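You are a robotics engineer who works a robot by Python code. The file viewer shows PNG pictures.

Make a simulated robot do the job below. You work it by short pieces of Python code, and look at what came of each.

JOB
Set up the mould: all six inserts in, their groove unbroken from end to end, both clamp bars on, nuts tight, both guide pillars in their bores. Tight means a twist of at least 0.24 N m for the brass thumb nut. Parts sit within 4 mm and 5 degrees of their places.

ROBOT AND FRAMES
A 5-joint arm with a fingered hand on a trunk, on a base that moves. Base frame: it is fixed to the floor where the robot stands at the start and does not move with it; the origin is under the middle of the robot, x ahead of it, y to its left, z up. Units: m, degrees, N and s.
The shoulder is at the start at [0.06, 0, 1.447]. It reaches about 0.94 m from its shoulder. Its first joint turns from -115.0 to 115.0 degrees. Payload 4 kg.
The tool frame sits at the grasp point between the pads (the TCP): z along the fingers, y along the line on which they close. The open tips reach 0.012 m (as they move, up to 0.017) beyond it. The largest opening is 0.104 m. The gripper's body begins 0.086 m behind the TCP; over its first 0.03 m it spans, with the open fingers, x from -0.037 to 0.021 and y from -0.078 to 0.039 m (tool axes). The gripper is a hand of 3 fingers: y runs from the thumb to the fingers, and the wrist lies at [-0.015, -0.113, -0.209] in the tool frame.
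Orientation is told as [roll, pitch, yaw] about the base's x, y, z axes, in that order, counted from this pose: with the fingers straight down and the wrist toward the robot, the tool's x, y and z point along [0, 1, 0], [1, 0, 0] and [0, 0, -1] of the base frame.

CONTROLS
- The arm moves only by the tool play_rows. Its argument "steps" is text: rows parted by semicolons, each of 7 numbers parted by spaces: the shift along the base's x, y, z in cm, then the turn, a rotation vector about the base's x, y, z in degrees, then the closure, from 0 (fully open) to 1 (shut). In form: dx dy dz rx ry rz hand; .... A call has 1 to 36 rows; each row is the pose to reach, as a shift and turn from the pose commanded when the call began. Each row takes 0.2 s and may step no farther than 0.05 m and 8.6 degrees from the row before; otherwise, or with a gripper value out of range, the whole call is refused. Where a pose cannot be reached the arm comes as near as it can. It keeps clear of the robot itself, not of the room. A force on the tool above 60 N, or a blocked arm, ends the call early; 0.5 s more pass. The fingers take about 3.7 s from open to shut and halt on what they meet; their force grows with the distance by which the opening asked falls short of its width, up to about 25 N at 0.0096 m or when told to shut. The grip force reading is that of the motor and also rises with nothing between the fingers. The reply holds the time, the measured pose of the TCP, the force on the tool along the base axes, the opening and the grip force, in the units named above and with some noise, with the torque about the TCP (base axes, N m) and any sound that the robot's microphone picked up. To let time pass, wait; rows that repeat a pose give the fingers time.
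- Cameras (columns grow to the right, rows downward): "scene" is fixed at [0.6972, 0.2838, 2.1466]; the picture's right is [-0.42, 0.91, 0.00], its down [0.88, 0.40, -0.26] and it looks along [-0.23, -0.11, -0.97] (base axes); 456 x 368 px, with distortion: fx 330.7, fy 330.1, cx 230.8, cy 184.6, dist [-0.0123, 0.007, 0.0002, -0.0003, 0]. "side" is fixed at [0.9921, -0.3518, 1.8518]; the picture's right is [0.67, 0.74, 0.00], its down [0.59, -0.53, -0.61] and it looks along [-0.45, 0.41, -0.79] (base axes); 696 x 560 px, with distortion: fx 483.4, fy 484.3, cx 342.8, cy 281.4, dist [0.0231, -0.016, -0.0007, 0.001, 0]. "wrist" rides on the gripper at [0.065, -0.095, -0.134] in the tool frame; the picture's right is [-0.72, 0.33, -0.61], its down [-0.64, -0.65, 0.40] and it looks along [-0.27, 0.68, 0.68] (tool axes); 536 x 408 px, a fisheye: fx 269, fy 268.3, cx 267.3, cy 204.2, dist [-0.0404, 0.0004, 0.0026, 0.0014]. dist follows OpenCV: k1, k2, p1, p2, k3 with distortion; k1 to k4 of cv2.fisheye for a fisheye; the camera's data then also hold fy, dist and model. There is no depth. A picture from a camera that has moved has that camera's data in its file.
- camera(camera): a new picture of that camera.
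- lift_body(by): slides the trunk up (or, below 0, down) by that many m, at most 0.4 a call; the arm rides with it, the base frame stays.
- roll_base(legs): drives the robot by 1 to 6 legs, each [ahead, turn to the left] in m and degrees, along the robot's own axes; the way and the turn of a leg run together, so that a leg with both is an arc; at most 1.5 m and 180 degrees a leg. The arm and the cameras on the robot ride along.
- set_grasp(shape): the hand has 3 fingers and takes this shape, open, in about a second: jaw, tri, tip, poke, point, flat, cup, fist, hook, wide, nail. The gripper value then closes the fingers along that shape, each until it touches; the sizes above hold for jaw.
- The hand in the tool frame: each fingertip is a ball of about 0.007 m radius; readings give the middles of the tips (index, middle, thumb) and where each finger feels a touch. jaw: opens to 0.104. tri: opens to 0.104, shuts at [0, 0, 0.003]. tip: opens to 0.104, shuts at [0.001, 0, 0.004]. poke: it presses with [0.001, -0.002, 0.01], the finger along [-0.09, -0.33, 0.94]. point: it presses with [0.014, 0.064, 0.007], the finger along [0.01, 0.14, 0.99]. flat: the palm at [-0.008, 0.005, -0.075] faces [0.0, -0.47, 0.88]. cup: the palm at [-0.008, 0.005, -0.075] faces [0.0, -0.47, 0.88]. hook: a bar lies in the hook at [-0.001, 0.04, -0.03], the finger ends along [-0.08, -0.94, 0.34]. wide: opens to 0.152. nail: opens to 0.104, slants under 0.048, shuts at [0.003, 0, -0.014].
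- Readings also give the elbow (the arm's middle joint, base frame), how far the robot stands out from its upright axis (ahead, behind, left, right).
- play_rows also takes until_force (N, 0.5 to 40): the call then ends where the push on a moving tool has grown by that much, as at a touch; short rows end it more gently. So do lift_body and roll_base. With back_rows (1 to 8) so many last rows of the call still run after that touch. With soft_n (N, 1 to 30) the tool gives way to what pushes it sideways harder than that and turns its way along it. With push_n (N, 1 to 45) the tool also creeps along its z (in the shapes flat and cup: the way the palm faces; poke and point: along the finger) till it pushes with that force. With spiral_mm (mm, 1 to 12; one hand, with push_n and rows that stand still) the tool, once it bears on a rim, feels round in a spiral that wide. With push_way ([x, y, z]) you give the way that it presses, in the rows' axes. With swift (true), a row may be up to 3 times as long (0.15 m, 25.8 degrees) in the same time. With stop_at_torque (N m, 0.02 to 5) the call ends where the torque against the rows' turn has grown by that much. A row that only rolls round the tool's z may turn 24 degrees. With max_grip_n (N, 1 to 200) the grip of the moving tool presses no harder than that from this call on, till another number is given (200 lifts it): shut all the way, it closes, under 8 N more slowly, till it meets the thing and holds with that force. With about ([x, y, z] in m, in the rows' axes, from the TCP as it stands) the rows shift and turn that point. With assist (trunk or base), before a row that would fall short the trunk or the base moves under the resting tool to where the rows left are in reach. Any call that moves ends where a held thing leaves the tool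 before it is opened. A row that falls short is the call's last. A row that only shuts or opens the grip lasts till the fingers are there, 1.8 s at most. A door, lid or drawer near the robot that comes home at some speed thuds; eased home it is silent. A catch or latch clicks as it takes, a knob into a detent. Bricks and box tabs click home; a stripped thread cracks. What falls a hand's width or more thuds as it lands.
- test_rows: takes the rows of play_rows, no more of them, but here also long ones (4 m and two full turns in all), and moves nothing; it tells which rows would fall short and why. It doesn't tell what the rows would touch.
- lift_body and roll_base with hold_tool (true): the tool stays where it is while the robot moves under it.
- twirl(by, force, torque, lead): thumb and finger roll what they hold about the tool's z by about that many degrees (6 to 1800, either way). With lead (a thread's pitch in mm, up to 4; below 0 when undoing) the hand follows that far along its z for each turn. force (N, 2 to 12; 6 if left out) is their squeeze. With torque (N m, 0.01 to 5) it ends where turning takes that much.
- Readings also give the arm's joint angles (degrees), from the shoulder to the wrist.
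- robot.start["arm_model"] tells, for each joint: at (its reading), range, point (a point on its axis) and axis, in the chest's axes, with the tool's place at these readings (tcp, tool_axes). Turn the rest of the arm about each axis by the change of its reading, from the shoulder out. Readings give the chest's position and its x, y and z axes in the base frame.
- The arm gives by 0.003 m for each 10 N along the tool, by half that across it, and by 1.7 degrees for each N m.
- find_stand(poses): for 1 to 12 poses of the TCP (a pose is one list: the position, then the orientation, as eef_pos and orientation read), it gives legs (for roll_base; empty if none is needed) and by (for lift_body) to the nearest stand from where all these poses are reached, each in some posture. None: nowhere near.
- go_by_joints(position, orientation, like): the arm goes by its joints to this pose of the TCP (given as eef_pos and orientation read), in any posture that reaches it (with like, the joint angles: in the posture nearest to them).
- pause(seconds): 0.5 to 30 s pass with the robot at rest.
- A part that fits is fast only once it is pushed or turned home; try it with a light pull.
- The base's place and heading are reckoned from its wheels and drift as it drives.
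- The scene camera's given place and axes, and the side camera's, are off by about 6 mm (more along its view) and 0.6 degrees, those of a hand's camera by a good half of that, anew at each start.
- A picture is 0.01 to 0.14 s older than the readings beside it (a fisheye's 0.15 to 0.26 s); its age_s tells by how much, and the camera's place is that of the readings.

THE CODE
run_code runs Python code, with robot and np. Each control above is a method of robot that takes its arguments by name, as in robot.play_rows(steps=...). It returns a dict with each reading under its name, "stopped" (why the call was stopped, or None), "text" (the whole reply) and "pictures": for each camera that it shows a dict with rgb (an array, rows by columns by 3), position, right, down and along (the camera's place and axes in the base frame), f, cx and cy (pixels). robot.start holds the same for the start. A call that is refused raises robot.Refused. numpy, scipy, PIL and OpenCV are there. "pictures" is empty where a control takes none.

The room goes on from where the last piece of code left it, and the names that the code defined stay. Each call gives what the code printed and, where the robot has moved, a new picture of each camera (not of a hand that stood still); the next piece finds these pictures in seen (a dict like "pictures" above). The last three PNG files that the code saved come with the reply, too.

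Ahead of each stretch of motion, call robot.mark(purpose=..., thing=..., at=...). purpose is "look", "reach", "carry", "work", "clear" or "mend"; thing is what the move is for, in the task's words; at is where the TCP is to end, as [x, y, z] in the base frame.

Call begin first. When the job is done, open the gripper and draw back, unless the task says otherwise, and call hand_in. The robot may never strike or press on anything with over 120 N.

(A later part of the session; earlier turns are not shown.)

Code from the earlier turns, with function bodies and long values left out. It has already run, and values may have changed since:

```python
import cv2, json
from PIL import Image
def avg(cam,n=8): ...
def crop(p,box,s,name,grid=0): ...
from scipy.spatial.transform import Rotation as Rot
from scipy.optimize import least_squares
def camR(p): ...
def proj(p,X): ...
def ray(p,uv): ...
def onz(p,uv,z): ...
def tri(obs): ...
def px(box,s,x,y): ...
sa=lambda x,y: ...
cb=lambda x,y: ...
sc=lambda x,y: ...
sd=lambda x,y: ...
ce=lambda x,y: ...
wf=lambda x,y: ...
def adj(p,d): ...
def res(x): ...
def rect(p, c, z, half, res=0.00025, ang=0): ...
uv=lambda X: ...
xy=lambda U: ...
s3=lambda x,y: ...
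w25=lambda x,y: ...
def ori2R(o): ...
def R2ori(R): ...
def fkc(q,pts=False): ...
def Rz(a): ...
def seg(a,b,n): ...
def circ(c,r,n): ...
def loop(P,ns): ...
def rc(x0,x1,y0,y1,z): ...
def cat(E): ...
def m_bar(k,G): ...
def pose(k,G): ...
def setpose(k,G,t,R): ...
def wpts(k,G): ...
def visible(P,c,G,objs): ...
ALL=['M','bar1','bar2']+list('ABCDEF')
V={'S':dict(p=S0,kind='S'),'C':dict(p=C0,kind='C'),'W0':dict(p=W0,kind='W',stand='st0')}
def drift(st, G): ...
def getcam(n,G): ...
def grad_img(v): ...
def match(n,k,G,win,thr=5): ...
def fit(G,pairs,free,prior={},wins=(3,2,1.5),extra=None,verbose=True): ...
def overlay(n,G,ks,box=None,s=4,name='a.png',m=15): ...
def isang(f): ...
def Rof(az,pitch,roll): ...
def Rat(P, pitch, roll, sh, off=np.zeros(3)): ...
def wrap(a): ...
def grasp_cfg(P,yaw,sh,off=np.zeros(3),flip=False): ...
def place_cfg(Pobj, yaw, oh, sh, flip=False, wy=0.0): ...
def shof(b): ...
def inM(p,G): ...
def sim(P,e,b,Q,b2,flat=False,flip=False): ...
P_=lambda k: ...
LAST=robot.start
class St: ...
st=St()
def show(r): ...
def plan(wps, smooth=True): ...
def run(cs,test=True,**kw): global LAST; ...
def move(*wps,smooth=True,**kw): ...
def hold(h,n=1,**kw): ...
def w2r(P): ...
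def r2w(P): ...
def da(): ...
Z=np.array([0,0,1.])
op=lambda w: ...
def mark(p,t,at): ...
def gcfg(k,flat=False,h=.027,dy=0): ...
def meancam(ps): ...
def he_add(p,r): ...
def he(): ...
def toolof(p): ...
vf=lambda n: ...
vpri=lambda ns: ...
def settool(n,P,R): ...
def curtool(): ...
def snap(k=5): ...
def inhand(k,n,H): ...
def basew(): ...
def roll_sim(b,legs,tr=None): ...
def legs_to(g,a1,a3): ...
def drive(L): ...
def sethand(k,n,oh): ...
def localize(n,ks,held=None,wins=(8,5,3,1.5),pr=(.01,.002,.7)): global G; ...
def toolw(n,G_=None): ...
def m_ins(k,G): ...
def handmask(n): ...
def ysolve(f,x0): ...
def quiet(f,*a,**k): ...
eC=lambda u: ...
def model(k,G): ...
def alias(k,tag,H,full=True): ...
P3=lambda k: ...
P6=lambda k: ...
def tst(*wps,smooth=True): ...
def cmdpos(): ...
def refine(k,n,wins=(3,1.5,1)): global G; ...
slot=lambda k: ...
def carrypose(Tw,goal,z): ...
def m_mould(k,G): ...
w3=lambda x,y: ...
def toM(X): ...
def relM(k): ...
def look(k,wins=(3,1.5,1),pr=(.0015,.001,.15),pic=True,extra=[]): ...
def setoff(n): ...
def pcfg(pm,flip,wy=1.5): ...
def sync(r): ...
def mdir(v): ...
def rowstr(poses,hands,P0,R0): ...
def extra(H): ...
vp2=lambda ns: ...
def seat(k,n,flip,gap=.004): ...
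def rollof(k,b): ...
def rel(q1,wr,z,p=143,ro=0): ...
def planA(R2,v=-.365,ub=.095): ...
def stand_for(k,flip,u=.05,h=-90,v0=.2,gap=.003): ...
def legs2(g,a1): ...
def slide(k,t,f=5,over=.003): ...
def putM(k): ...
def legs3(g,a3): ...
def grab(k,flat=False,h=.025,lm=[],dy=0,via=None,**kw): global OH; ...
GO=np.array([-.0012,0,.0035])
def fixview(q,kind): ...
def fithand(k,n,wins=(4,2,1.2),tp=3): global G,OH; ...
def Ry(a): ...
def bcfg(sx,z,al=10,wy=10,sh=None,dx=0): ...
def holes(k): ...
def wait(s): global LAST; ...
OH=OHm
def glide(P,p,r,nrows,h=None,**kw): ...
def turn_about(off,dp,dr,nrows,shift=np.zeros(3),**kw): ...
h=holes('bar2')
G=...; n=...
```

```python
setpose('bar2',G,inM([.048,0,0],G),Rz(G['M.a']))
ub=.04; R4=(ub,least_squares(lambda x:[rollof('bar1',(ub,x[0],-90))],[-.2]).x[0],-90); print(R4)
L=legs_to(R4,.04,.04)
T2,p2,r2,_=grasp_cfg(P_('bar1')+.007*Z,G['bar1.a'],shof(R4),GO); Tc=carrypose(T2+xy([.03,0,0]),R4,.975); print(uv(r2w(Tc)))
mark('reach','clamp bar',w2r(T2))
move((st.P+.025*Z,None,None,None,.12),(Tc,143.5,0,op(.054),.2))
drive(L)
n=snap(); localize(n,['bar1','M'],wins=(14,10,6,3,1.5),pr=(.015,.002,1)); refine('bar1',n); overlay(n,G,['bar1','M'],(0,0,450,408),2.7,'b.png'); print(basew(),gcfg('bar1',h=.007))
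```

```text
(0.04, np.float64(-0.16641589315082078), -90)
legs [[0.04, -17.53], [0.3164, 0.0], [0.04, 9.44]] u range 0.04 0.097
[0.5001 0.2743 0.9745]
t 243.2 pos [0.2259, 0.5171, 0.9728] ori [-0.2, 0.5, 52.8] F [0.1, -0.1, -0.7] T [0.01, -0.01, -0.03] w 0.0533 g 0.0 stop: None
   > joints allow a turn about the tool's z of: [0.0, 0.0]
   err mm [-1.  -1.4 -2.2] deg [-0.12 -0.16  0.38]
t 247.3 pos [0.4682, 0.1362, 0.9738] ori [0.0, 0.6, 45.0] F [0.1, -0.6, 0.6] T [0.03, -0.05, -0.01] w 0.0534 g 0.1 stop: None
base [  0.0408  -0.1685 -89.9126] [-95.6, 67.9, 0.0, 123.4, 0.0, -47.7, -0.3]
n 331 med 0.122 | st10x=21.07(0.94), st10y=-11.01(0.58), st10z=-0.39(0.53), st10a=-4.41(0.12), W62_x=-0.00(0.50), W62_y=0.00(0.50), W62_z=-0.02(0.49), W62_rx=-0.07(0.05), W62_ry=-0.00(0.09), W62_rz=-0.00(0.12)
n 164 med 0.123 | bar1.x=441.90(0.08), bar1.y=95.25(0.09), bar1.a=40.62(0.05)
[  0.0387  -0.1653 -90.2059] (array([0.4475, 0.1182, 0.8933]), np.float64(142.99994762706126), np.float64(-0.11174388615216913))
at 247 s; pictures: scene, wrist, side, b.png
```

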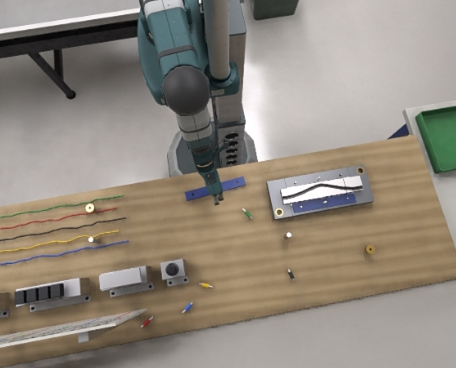

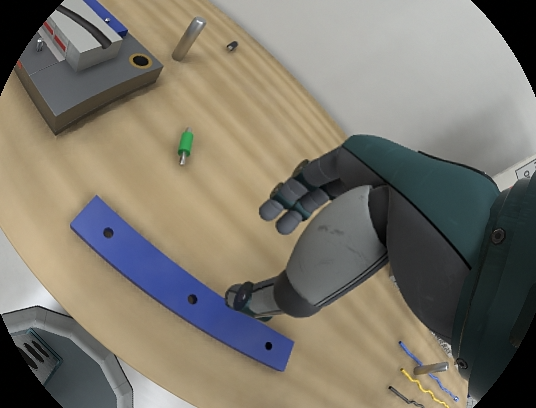

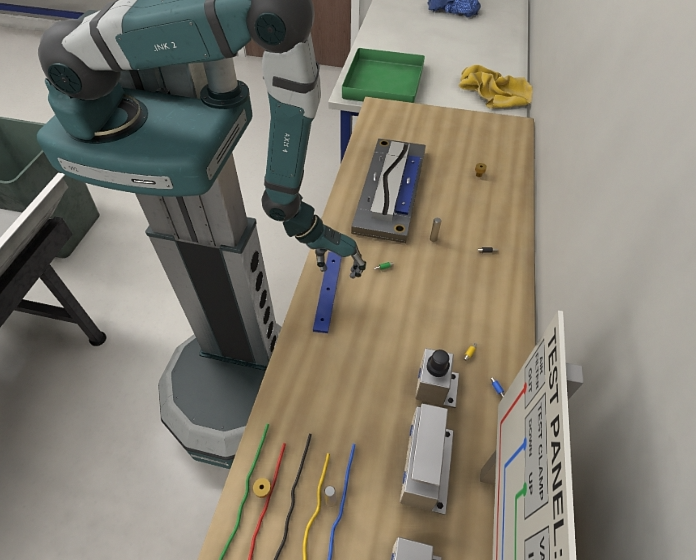

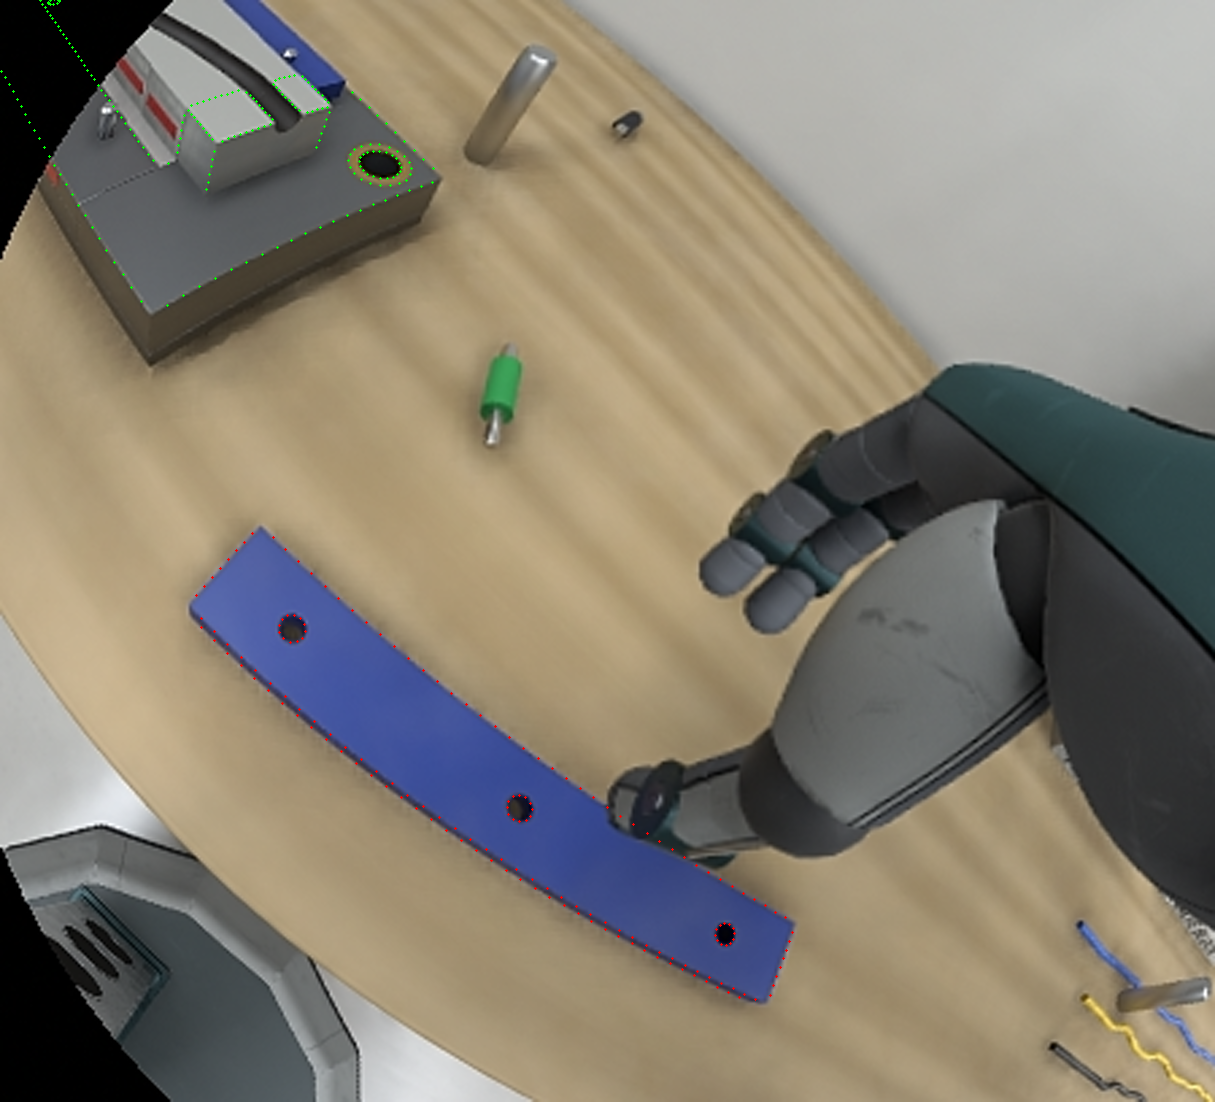

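```python
T,p,r=gcfg('bar1',h=.007); p-=1
move((T+.016*Z,p,r,None,.12))
n=snap(); localize(n,['bar1','M'],wins=(4,2,1),pr=(.003,.002,.2)); refine('bar1',n); setoff(n)
T,_,_=gcfg('bar1',h=.007); T=T+st.off
move((T+.006*Z,None,None,None,.025),(T-.008*Z,None,None,None,.01),until_force=4,smooth=False)
hold(1,1)
n=snap(); localize(n,['M'],wins=(3,1.5),pr=(.001,.001,.1)); OH=inhand('bar1',n,G); fithand('bar1',n,wins=(6,3,1.5,1)); OH0=OH
assert abs(OH[0][0]+.001)<.003 and OH[0][2]<.0112
mark('carry','clamp bar',w2r(inM([-.048,0,.034],G)))
b=basew(); L5=(b[0],ysolve(lambda v:bcfg(-1,.03,11,sh=shof((b[0],v,b[2])))[3][2],.2),b[2]); print(L5)
T2,p2,r2,_=bcfg(-1,.03,11,sh=shof(L5)); Tc=carrypose(T2,L5,.97)
move((st.P+.012*Z,None,None,None,.03),(Tc,p2,r2,None,.07))
drive([[round(b[1]-L5[1],4),0]])
n,t,e=look('bar1',wins=(12,8,4,2,1),pr=(.008,.002,.6),pic=False); holes('bar1'); overlay(n,G,['bar1','M','bar2'],(0,60,420,408),3,'b.png'); print(basew())
setoff(n); bcfg(-1,.03,11)
```

```text
t 248.7 pos [0.4464, 0.1172, 0.9085] ori [-0.1, -0.9, 45.0] F [-0.2, 0.2, -0.9] T [-0.02, 0.0, 0.0] w 0.0534 g 0.1 stop: None
   > joints allow a turn about the tool's z of: [0.0, 0.0]
   err mm [-1.1 -1.  -0.8] deg [-0.09  0.05 -0.03]
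n 225 med 0.121 | st10x=22.67(0.83), st10y=-10.94(0.53), st10z=1.75(0.54), st10a=-4.51(0.11), W63_x=0.04(0.49), W63_y=0.00(0.49), W63_z=0.11(0.49), W63_rx=-0.02(0.04), W63_ry=0.08(0.09), W63_rz=-0.05(0.10)
n 142 med 0.124 | bar1.x=441.89(0.08), bar1.y=95.27(0.08), bar1.a=40.62(0.04)
off [0.7 0.7 0.4]
t 250.7 pos [0.4471, 0.1186, 0.8917] ori [-0.1, -0.8, 45.0] F [0.7, 0.1, 1.3] T [-0.04, 0.02, -0.01] w 0.0537 g 0.0 stop: stopped in row 8: the force on the tool changed by as much as was asked; the commanded pose now lies on the row's line, as far along as the tool got
   > touch: [-, -, [0.003, -0.04, 0.0121]]
   > joints allow a turn about the tool's z of: [0.0, 0.0]
   > stopped in row 8: the force on the tool changed by as much as was asked; the commanded pose now lies on the row's line, as far along as the tool got
t 252.5 pos [0.4463, 0.1187, 0.8915] ori [0.1, -0.7, 44.9] F [1.3, 0.6, 0.3] T [-0.04, 0.04, -0.07] w 0.0276 g 25.2 stop: None
   > mean force: [0.5, 0.0, 1.39]
   > touch: [[0.0065, 0.0176, 0.0037], [-0.0096, 0.017, 0.0037], [-0.001, -0.0207, 0.0032]]
   > joints allow a turn about the tool's z of: [0.0, 0.0]
   err mm [-0.9 -0.3 -0.8] deg [ 0.02  0.16 -0.13]
n 55 med 0.098 | st10x=21.94(0.63), st10y=-10.82(0.70), st10z=-0.09(0.66), st10a=-4.54(0.09), W64_x=-0.18(0.46), W64_y=0.03(0.47), W64_z=-0.02(0.46), W64_rx=-0.02(0.10), W64_ry=0.03(0.10), W64_rz=0.02(0.10)
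n 133 med 0.115 | bar1.x=440.25(0.13), bar1.y=94.45(0.16), bar1.z=882.33(0.17), bar1.a=40.49(0.10), bar1.rx=-0.01(0.14), bar1.ry=0.31(0.33)
in hand [-1.81 -1.55  9.34] [179.95  -1.02  89.96]
(np.float64(0.03862776247731696), np.float64(0.2655232198887348), np.float64(-90.33818999573688))
t 254.8 pos [0.4989, 0.117, 0.9702] ori [0.0, -12.2, 40.0] F [0.3, 0.4, -8.3] T [0.04, -0.01, 0.0] w 0.0265 g 24.8 stop: None
   > touch: [[0.0055, 0.0159, 0.0047], [-0.0104, 0.017, 0.0042], [0.0002, -0.0194, 0.0032]]
   > joints allow a turn about the tool's z of: [0.0, 0.0]
   err mm [0.  0.  0.2] deg [ 0.07 -0.18  0.28]
t 257.7 pos [0.2396, 0.4386, 0.9712] ori [-0.1, -12.1, 39.6] F [0.3, 0.3, -5.9] T [0.02, 0.0, -0.02] w 0.0265 g 24.8 stop: None
   > touch: [[0.0063, 0.016, 0.004], [-0.0101, 0.0153, 0.0041], [-0.0003, -0.0199, 0.0037]]
base [  0.0442   0.2478 -90.7382] [-90.8, 74.9, 0.0, 123.5, 0.0, -67.6, 0.0]
n 241 med 0.142 | st11x=24.98(0.59), st11y=-15.75(0.68), st11z=-1.15(0.56), st11a=-4.72(0.13), W65_x=0.01(0.50), W65_y=-0.02(0.50), W65_z=-0.07(0.49), W65_rx=0.12(0.06), W65_ry=-0.05(0.09), W65_rz=-0.01(0.12)
n 131 med 0.073 | bar1.x=263.42(0.15), bar1.y=425.64(0.16), bar1.z=959.53(0.15), bar1.a=35.83(0.10), bar1.rx=0.03(0.12), bar1.ry=-11.63(0.33)
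in hand [-1.66 -1.79 10.13] [-179.8    -0.6    89.04]
bar1 in mould mm [-43.35 -22.9   47.84] slot y 0.0 deg [  0.03 -11.63   0.62]
holes (bottom) mm [[-42.4, -112.8, 47.8], [-43.4, -22.9, 47.8], [-44.3, 67.0, 47.9]]
[  0.044    0.2435 -90.9228]
off [-0.2 -0.8 -0.4]
plan tilt/yaw [3.8  0.16 0.04] pitch 131.5 roll 5.1
at 258 s; pictures: scene, wrist, side, b.png
```

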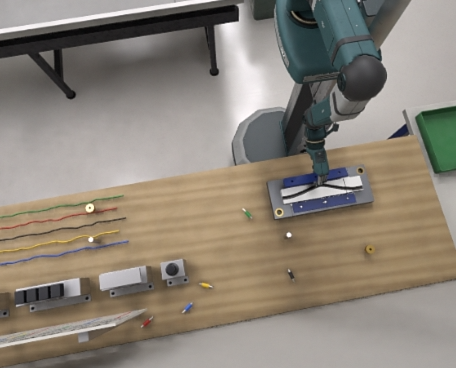

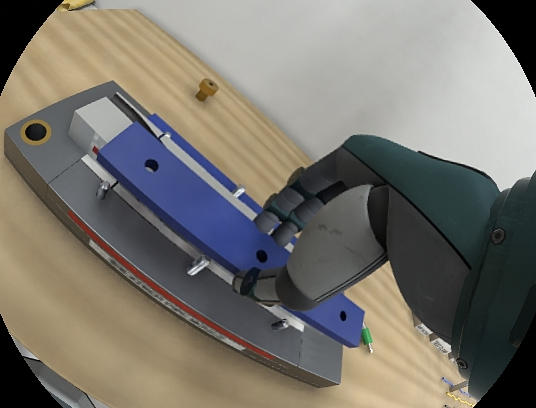

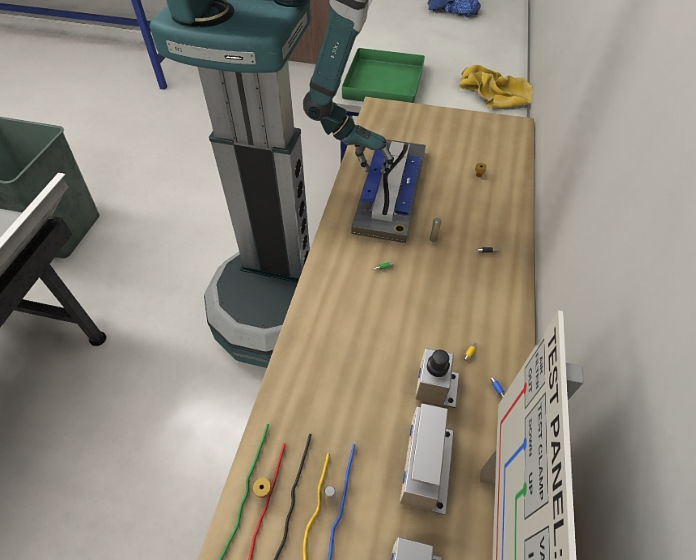

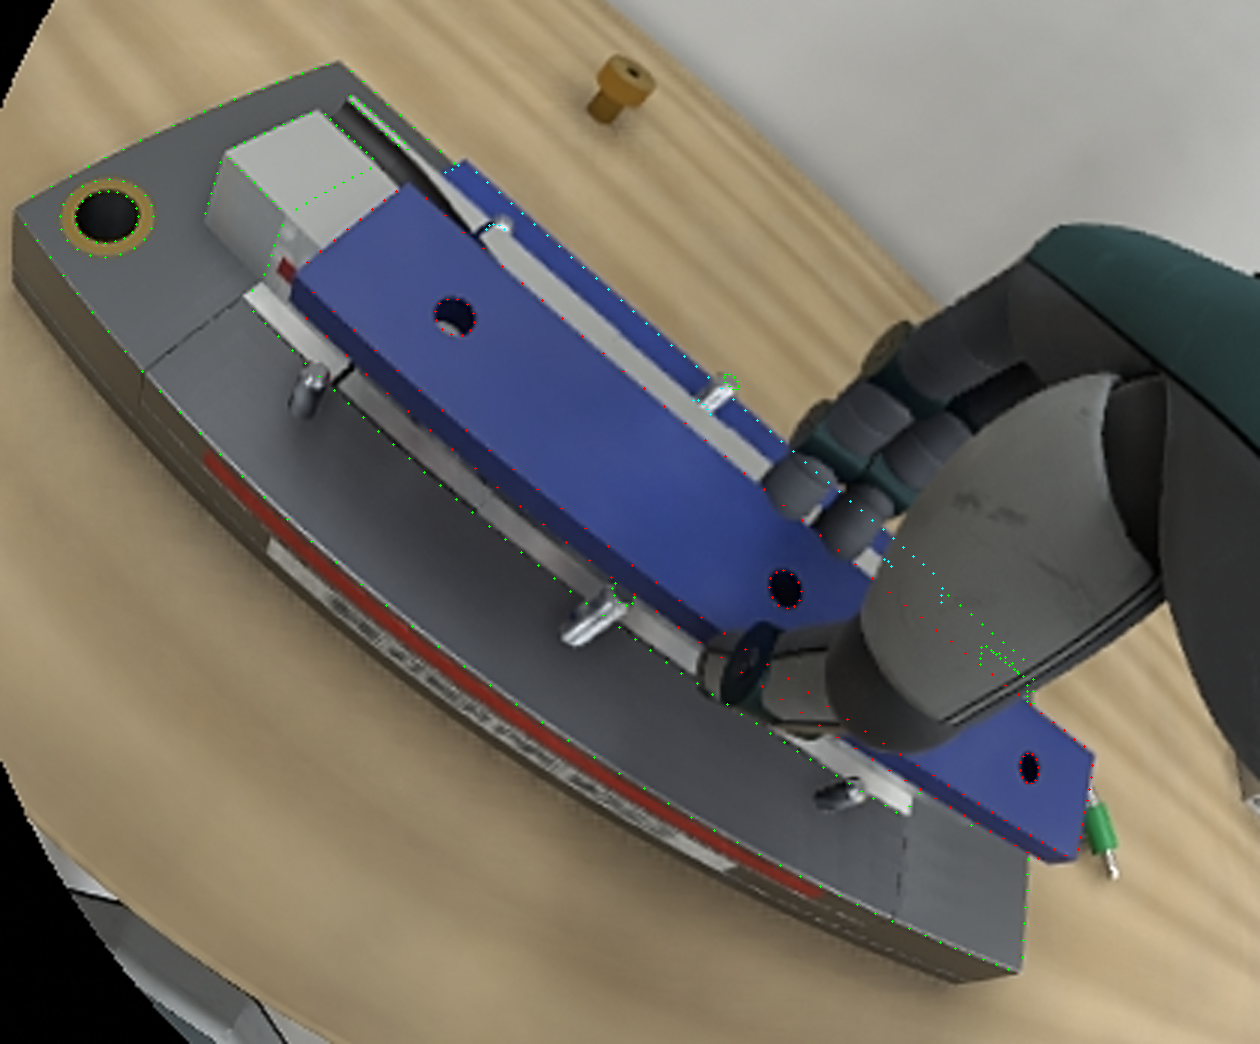

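```python
def label(n,name):
    a=np.arange(.12,-.12,-.0002); b=np.arange(.003,-.032,-.0002); A_,B_=np.meshgrid(a,b); t,R=pose('M',G)
    X=np.c_[np.full(A_.size,-G['mW']-.0003),A_.ravel(),B_.ravel()]@R.T+t; u=proj(getcam(n,G),X).astype(np.float32).reshape(*A_.shape,2)
    return cv2.remap(V[n]['p']['rgb'],u[...,0],u[...,1],cv2.INTER_CUBIC)
l1=label(n,'')
drive([[-.023,0]])
n,t,e=look('bar1',wins=(6,4,2,1),pr=(.004,.002,.3),pic=False); holes('bar1'); print(basew())
Image.fromarray(np.vstack([l1,label(n,''),label('W62','')])).save('a.png')
OHm=(np.array([-.0017,-.0018,.0101]),Rot.from_euler('xyz',[180,-.7,89.8],degrees=True).as_matrix()); OH=OHm; setoff(n); bcfg(-1,.03,11)
```

```text
t 259.1 pos [0.2258, 0.4556, 0.9697] ori [-0.1, -12.2, 39.5] F [1.0, 0.4, -6.0] T [0.06, 0.08, 0.02] w 0.0266 g 25.2 stop: None
   > touch: [[0.0058, 0.0167, 0.004], [-0.0098, 0.0171, 0.0047], [-0.0001, -0.0201, 0.0031]]
base [  0.0454   0.2682 -91.1228] [-90.8, 74.9, 0.0, 123.5, 0.0, -67.6, -0.1]
n 221 med 0.15 | st12x=24.02(0.58), st12y=-14.14(0.68), st12z=-0.41(0.58), st12a=-4.60(0.12), W66_x=-0.02(0.50), W66_y=0.03(0.50), W66_z=-0.03(0.49), W66_rx=0.09(0.06), W66_ry=-0.00(0.09), W66_rz=0.03(0.11)
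n 133 med 0.068 | bar1.x=249.87(0.15), bar1.y=445.73(0.17), bar1.z=959.61(0.15), bar1.a=35.27(0.10), bar1.rx=0.11(0.12), bar1.ry=-11.37(0.33)
in hand [-1.5  -1.72  9.96] [-179.83   -0.88   89.7 ]
bar1 in mould mm [-42.84   1.33  47.92] slot y 0.0 deg [  0.11 -11.37   0.06]
holes (bottom) mm [[-42.7, -88.6, 47.8], [-42.8, 1.3, 47.9], [-43.0, 91.2, 48.1]]
[  0.0454   0.2691 -90.999 ]
off [-0.1 -0.5  0.4]
plan tilt/yaw [-0.22  0.   -0.  ] pitch 131.3 roll -0.2
at 259 s; pictures: scene, wrist, side, a.png
```

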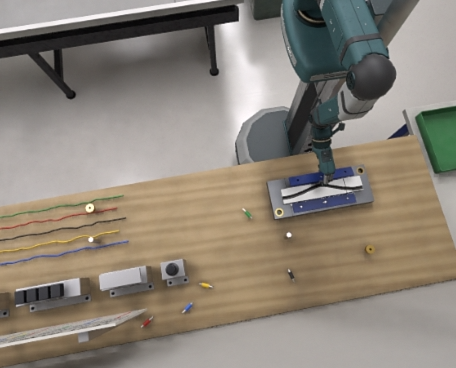

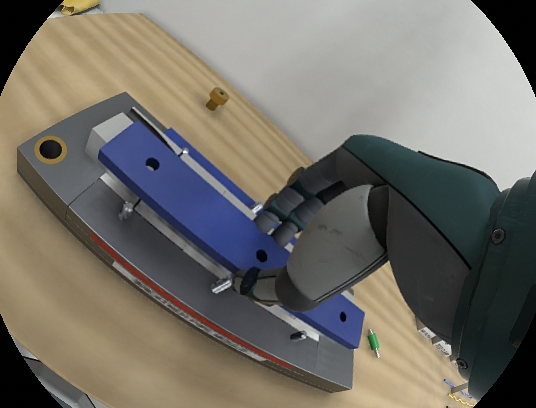

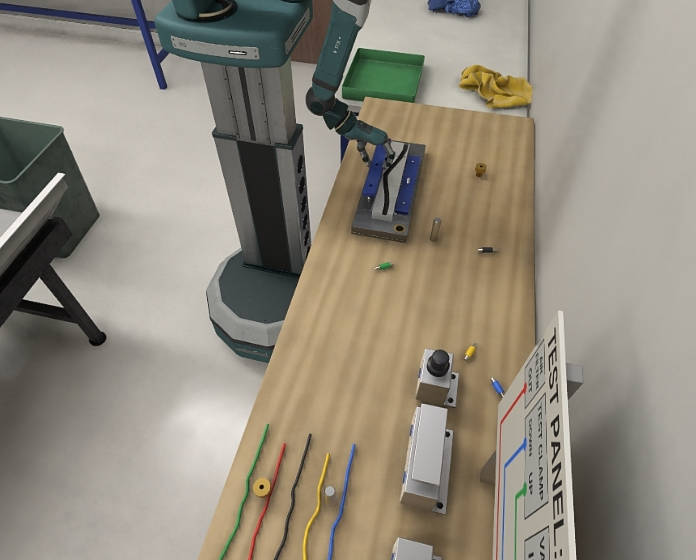

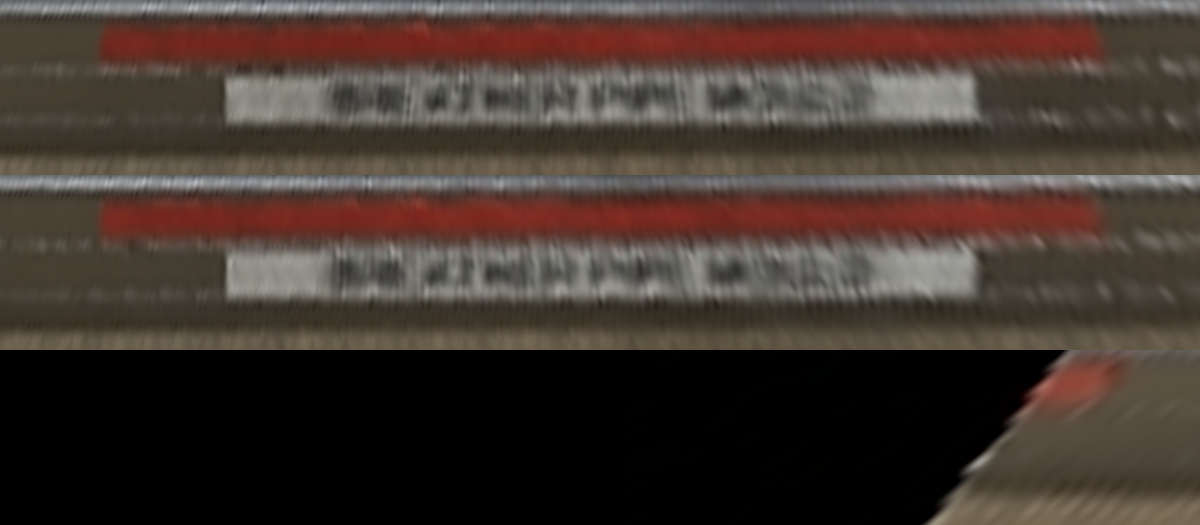

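```python
T,p,r=bcfg(-1,.0295,11,dx=-.0003); glide(T,p,r,8)
n,t,e=look('bar1',pic=False); h=holes('bar1')
if np.abs(h[:,0]-h[1,0]).max()<.0015 and np.hypot(h[1,0]+.048,h[1,1])<.003:
    c=mdir([-.0479-h[1,0],-h[1,1],0])
    move((st.P+c-.001*Z,None,None,None,.005),(st.P+c-.013*Z,None,None,None,.007),until_force=3.5)
    n,t,e=look('bar1',wins=(4,2,1),pr=(.002,.003,.15),pic=False); h=holes('bar1')
overlay(n,G,['bar1','M'],(60,100,380,380),4,'b.png')
```

```text
plan tilt/yaw [-0.22  0.   -0.  ] pitch 131.3 roll -0.2
t 261.2 pos [0.2223, 0.4515, 0.9519] ori [0.0, -11.7, 39.4] F [-0.9, 0.1, -5.8] T [0.04, 0.01, -0.03] w 0.0266 g 25.1 stop: None
   > touch: [[0.006, 0.0159, 0.0041], [-0.0094, 0.0161, 0.004], [-0.0001, -0.02, 0.0033]]
   > joints allow a turn about the tool's z of: [0.0, 0.0]
   err mm [-0.1  0.3 -0.4] deg [ 0.14  0.12 -0.17]
n 227 med 0.136 | st12x=24.54(0.53), st12y=-14.37(0.61), st12z=-0.65(0.51), st12a=-4.64(0.10), W67_x=0.06(0.48), W67_y=-0.03(0.48), W67_z=-0.16(0.45), W67_rx=0.06(0.05), W67_ry=0.06(0.08), W67_rz=-0.04(0.09)
n 133 med 0.137 | bar1.x=246.64(0.17), bar1.y=441.65(0.16), bar1.z=941.03(0.16), bar1.a=35.05(0.10), bar1.rx=0.29(0.12), bar1.ry=-10.82(0.35)
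in hand [-1.35 -1.66  9.97] [-179.66   -0.86   89.76]
bar1 in mould mm [-47.83  -0.14  29.35] slot y 0.0 deg [  0.29 -10.82  -0.16]
holes (bottom) mm [[-48.0, -90.0, 28.9], [-47.8, -0.1, 29.3], [-47.7, 89.8, 29.8]]
t 263.5 pos [0.2221, 0.4507, 0.9444] ori [-0.1, -11.8, 39.4] F [1.1, 1.7, -4.9] T [0.0, -0.04, -0.05] w 0.0253 g 25.0 stop: stopped in row 9: the force on the tool changed by as much as was asked; the commanded pose now lies on the row's line, as far along as the tool got
   > touch: [[0.0062, 0.0174, 0.0042], [-0.0101, 0.0172, 0.0065], [-0.0011, -0.0191, 0.0031]]
   > joints allow a turn about the tool's z of: [0.0, 0.0]
   > stopped in row 9: the force on the tool changed by as much as was asked; the commanded pose now lies on the row's line, as far along as the tool got
n 229 med 0.141 | st12x=24.80(0.54), st12y=-14.46(0.63), st12z=-0.45(0.58), st12a=-4.64(0.10), W68_x=0.02(0.49), W68_y=-0.01(0.49), W68_z=-0.01(0.49), W68_rx=0.06(0.05), W68_ry=0.04(0.09), W68_rz=-0.00(0.09)
n 131 med 0.105 | bar1.x=246.85(0.19), bar1.y=441.36(0.16), bar1.z=933.78(0.17), bar1.a=35.94(0.11), bar1.rx=1.77(0.13), bar1.ry=-10.65(0.35)
in hand [-1.49 -1.51 10.36] [-177.94   -1.18   88.81]
bar1 in mould mm [-47.83  -0.49  22.09] slot y 0.0 deg [  1.77 -10.65   0.73]
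holes (bottom) mm [[-46.2, -90.3, 19.4], [-47.8, -0.5, 22.1], [-49.5, 89.4, 24.8]]
at 263 s; pictures: scene, wrist, side, b.png
```

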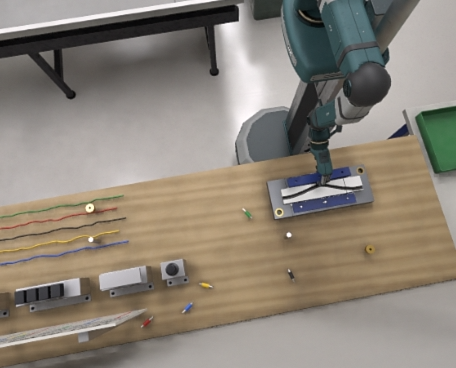

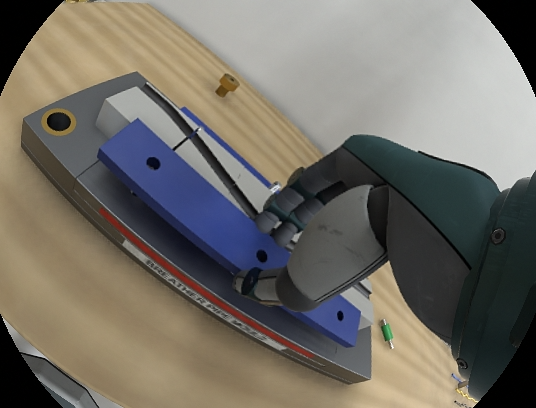

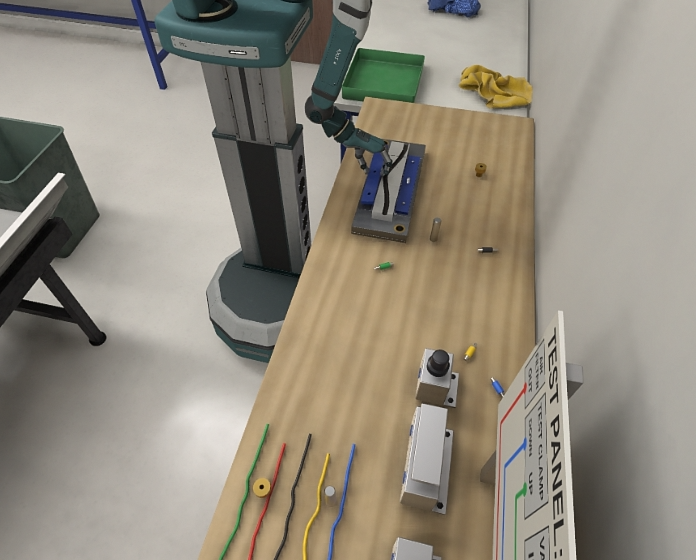

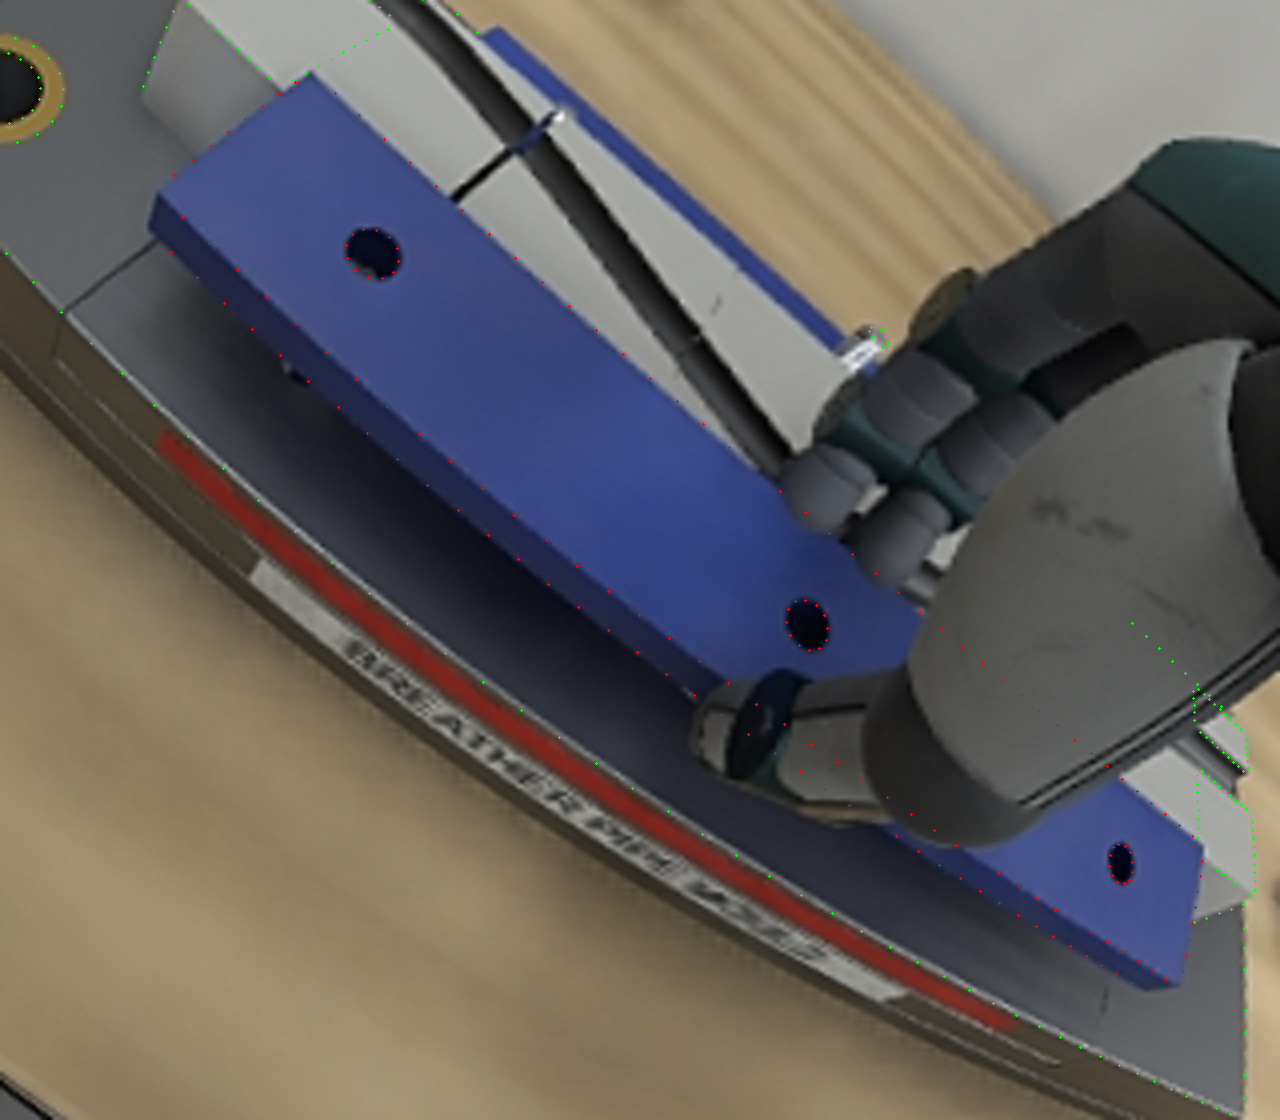

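```python
turn_about(OH[0],0,.9,4)
n,t,e=look('bar1',pic=False); h=holes('bar1')
if np.abs(h[:,0]+.048).max()<.0021:
    mark('clear','clamp bar',st.P+.05*Z)
    hold(op(.046),2)
    n=snap(); setpose('bar1',G,inM([-.048,0,0],G),Rz(G['M.a'])); localize(n,['M'],wins=(3,1.5,1),pr=(.0015,.001,.15))
    G=fit(G,[(n,'bar1')],P6('bar1'),wins=(4,2,1)); print(relM('bar1')); holes('bar1')
overlay(n,G,['bar1','M'],(60,100,380,380),4,'b.png')
```

```text
t 264.3 pos [0.2226, 0.4504, 0.9445] ori [0.5, -11.7, 38.8] F [-2.2, 2.1, -5.9] T [0.03, 0.03, 0.03] w 0.0254 g 25.2 stop: None
   > touch: [[0.0065, 0.0159, 0.004], [-0.0094, 0.0172, 0.0068], [-0.0004, -0.0196, 0.0027]]
   > joints allow a turn about the tool's z of: [0.0, 0.0]
   err mm [ 0.5 -0.9 -0.6] deg [-0.15  0.07  0.23]
n 235 med 0.246 | st12x=24.86(0.53), st12y=-14.41(0.61), st12z=-0.53(0.51), st12a=-4.39(0.10), W69_x=0.01(0.48), W69_y=0.01(0.48), W69_z=-0.13(0.45), W69_rx=-0.28(0.05), W69_ry=-0.09(0.08), W69_rz=0.16(0.09)
n 132 med 0.133 | bar1.x=247.09(0.19), bar1.y=440.77(0.17), bar1.z=933.84(0.17), bar1.a=35.80(0.11), bar1.rx=3.16(0.12), bar1.ry=-10.33(0.34)
in hand [-1.23 -1.71 10.34] [-176.83   -1.37   88.73]
bar1 in mould mm [-47.97  -1.12  22.16] slot y 0.0 deg [  3.16 -10.33   0.59]
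holes (bottom) mm [[-46.2, -90.9, 17.3], [-48.0, -1.1, 22.2], [-49.8, 88.6, 27.0]]
t 265.5 pos [0.2233, 0.4502, 0.9451] ori [0.5, -11.7, 38.8] F [0.3, -0.6, 0.1] T [0.03, 0.0, 0.01] w 0.0461 g 0.1 stop: None
   > mean force: [-0.39, 0.31, -1.86]
   > joints allow a turn about the tool's z of: [0.0, 0.0]
   err mm [ 1.2 -1.1 -0. ] deg [-0.15  0.07  0.23]
n 254 med 0.239 | st12x=25.04(0.52), st12y=-14.30(0.59), st12z=-0.16(0.50), st12a=-4.47(0.10), W70_x=0.02(0.47), W70_y=0.01(0.48), W70_z=-0.04(0.45), W70_rx=0.00(0.05), W70_ry=-0.03(0.08), W70_rz=-0.05(0.09)
n 144 med 0.124 | bar1.x=246.06(0.22), bar1.y=441.59(0.23), bar1.z=913.09(0.26), bar1.a=35.41(0.17), bar1.rx=0.31(0.20), bar1.ry=0.15(0.34)
(array([-0.0483,  0.0001,  0.0014]), array([0.3123, 0.1477, 0.2059]))
holes (bottom) mm [[-48.0, -89.8, 0.9], [-48.3, 0.1, 1.4], [-48.7, 90.1, 1.9]]
at 266 s; pictures: scene, wrist, side, b.png
```

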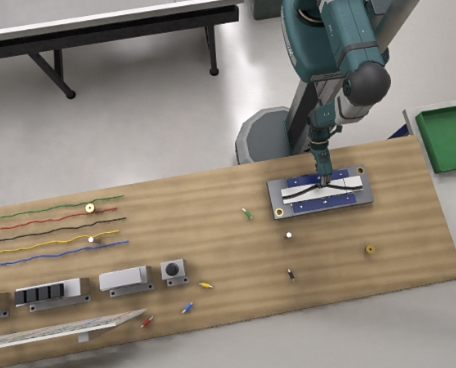

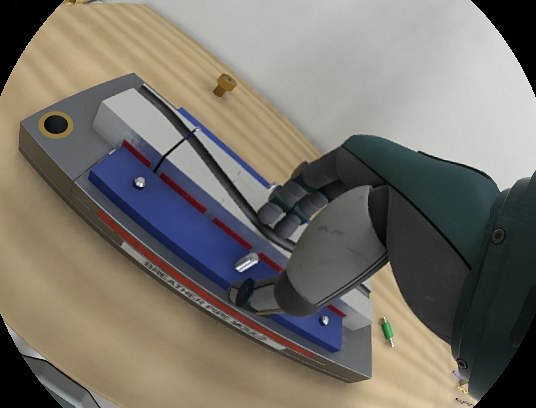

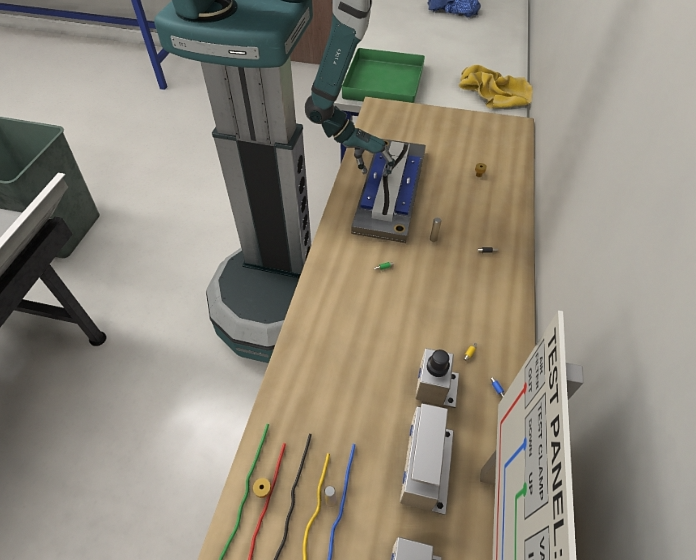

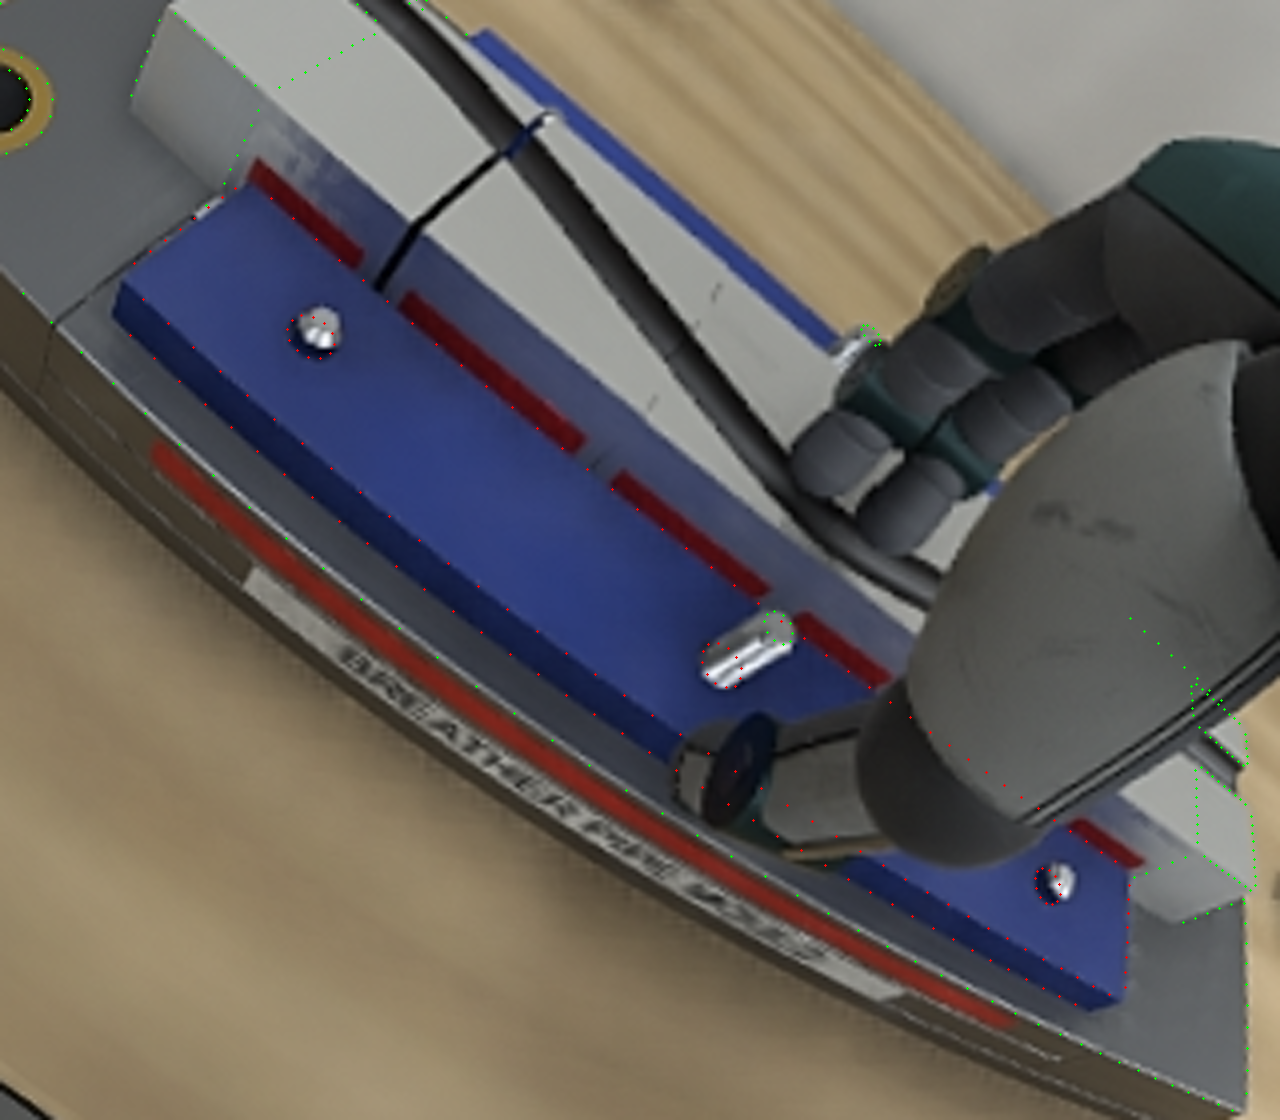

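```python
def cylb(r,z0,z1): return [((-r*np.cos(a),-r*np.sin(a),z0),(r*np.cos(a),r*np.sin(a),z1)) for a in np.radians([12,28,45,62,78])]
SIL={}
def sil(k,G,r,z0,z1,n):
    if k not in SIL: return []
    c=SIL[k]; a=np.arctan2(c[1],c[0]); d=np.arccos(r/np.hypot(c[0],c[1]))
    return [seg((r*np.cos(a+s*d),r*np.sin(a+s*d),z0),(r*np.cos(a+s*d),r*np.sin(a+s*d),z1),n) for s in(-1,1)]
def m_nut(k,G):
    R,r,H,h=G['nR'],G['nr'],G['nH'],G['nh']
    return cat([circ((0,0,H),R,48),circ((0,0,H),G['nb'],14),circ((0,0,h),R,48),circ((0,0,0),r,24)]+sil(k,G,R,h,H,6)+sil(k,G,r,0,h,8))+(cylb(R,h,H)+cylb(r,0,h),)
def m_pil(k,G):
    r,H=G['qr'],G['qH']; return cat([circ((0,0,H),G['qt'],24),circ((0,0,G['qc']),r,24)]+sil(k,G,r,.004,H-.002,24))+(cylb(r,0,H-.001),)
def model(k,G):
    b=k.split('#')[0]
    if b.startswith('nut'): return m_nut(k,G)
    if b.startswith('pil'): return m_pil(k,G)
    return (m_mould if b=='M' else m_bar if b.startswith('bar') else m_ins)(b,G)
def setsil(k,n): t,R=pose(k,G); SIL[k]=(getcam(n,G)['position']-t)@R
G.update(nR=.0165,nr=.0085,nH=.032,nh=.018,nb=.004,qr=.009,qH=.07,qt=.0085,qc=.001)
def reloc(m,ks):
    global G
    G=fit(G,[(m,k) for k in ks],vf(m),{f:(.2 if isang(f) else .003) for f in vf(m)},wins=(4,2,1),verbose=False)
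G.update({'bar2#0.x':.31985,'bar2#0.y':.71069,'bar2#0.a':30.68,'bar1#0.x':.44186,'bar1#0.y':.09528,'bar1#0.a':40.64})
NV=['W17','W37','W7','W23','W70']
for m in NV: V[m]['objs']=['M','nut2'] if m!='W70' else ALL+['nut2']
G.update({'nut2.x':.418,'nut2.y':.7146,'nut2.a':0})
for m in NV: reloc(m,['M']+(['bar2#0'] if m!='W70' else []))
X,e_=tri([(getcam('W17',G),w3(363,484)),(getcam('W37',G),w3(711,363)),(getcam('W7',G),w3(517,120)),(getcam('W23',G),w3(496,180))]); print(X,e_,X[2]-G['zt'])
G.update({'nut2.x':X[0],'nut2.y':X[1],'nH':X[2]-G['zt'],'nh':X[2]-G['zt']-.014})
G=fit(G,[(m,'nut2') for m in NV],['nut2.x','nut2.y','nR','nr','nH','nh','nb'],wins=(3,2,1))
ims=[]
for m in('W17','W37','W70'):
    overlay(m,G,['nut2'],'nut2',name='t.png'); ims.append(cv2.resize(np.array(Image.open('t.png')),(450,520)))
Image.fromarray(np.hstack(ims)).save('a.png'); print(uv(P_('nut2')))
```

```text
[0.4153 0.7154 0.9144] [array([-0.07, -0.14]), array([-0.06,  0.2 ]), array([ 0.14, -0.03]), array([-0.03, -0.07])] 0.032029898101458065
n 506 med 0.129 | nut2.x=414.98(0.13), nut2.y=714.95(0.17), nR=15.64(0.08), nr=9.08(0.19), nH=32.31(0.17), nh=19.32(0.24), nb=3.99(0.14)
[0.75   0.3476 0.8824]
at 266 s; pictures: t.png, a.png
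```

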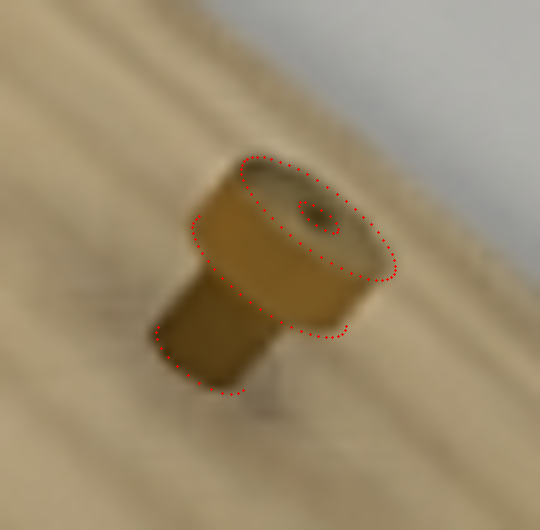

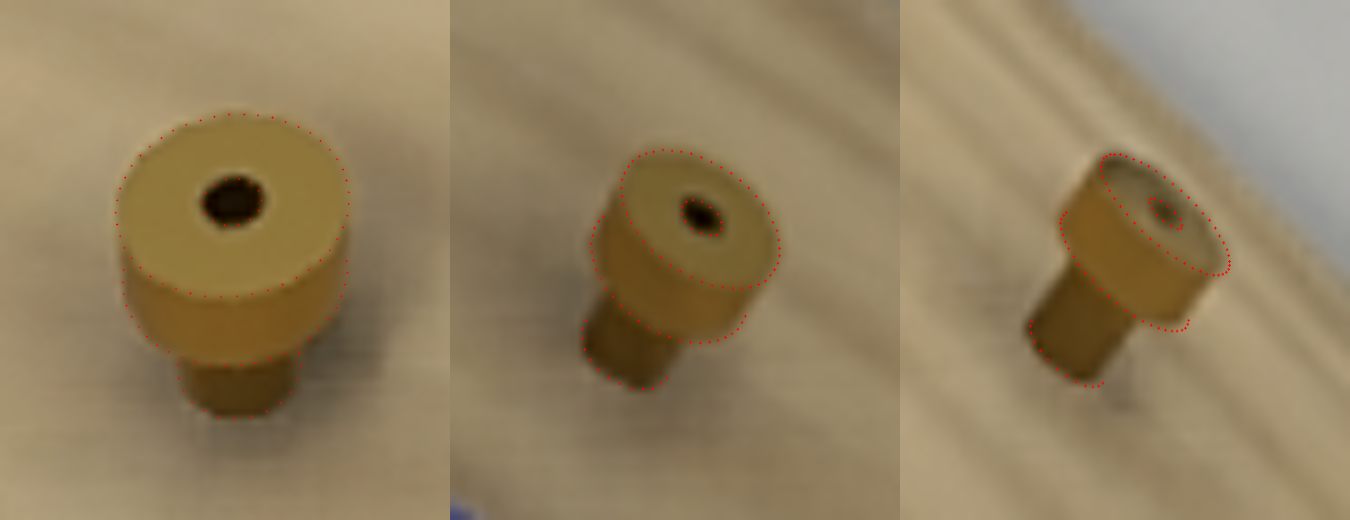

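```python
setpose('bar1',G,inM([-.0483,0,.001],G),Rz(G['M.a']+.2)); setpose('bar2',G,inM([.0481,0,.001],G),Rz(G['M.a']-.1))
ALL.append('nut2')
GT=np.array([.001,0,.002])
def vcfg(Pw,off=None):
    off=GT if off is None else off; P=w2r(Pw); R,_=Rat(P,143,0,st.sh,off); return P-R@off
T=vcfg(P_('nut2')+.027*Z)
mark('reach','thumb nut',T)
move((st.P+.03*Z,None,None,None,.12),(T+.06*Z,143,0,None,.2))
def shape(s):
    global LAST
    LAST=robot.set_grasp(shape=s); st.hand=0.; show(LAST); print(LAST['fingertips'],((cmdpos()-st.P)*1e3).round(1))
shape('tip')
move((T+.022*Z,None,None,op(.048),.05)); print(LAST['fingertips'])
n=snap(); localize(n,['nut2','M'],wins=(6,3,1.5),pr=(.004,.002,.15)); overlay(n,G,['nut2','M'],(100,120,400,408),4,'b.png')
```

```text
t 268.6 pos [0.3728, 0.7368, 0.973] ori [-0.1, 0.2, 49.3] F [-0.1, -0.4, 0.4] T [0.0, 0.03, -0.02] w 0.0461 g 0.0 stop: None
   > joints allow a turn about the tool's z of: [0.0, 0.0]
   err mm [2.6 1.2 1.5] deg [-0.22  0.05 -0.08]
t 269.5 pos [0.3726, 0.7369, 0.973] ori [-0.1, 0.1, 49.3] F [-0.3, -0.7, -0.9] T [-0.01, 0.03, -0.01] w 0.0942 g 0.1 stop: None
[[-0.0007, 0.0553, 0.0027], [-0.0088, -0.0033, -0.0433], [0.0002, -0.058, 0.0028]] [-0.2 -0.4  0.9]
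t 271.5 pos [0.3693, 0.7348, 0.9333] ori [0.0, 0.2, 49.4] F [-0.1, -0.2, -1.0] T [0.0, 0.01, 0.02] w 0.0448 g 0.1 stop: None
   > joints allow a turn about the tool's z of: [0.0, 0.0]
   err mm [-0.9 -0.8 -0.2] deg [-0.15  0.13  0.02]
[[0.0008, 0.0274, 0.0046], [-0.0088, -0.0041, -0.0475], [0.0002, -0.0308, 0.0027]]
n 83 med 0.141 | st12x=25.75(1.02), st12y=-15.22(0.70), st12z=-1.73(0.85), st12a=-4.48(0.15), W71_x=0.01(0.50), W71_y=-0.01(0.50), W71_z=-0.11(0.49), W71_rx=-0.01(0.12), W71_ry=0.01(0.12), W71_rz=-0.00(0.12)
at 271 s; pictures: scene, wrist, side, b.png
```

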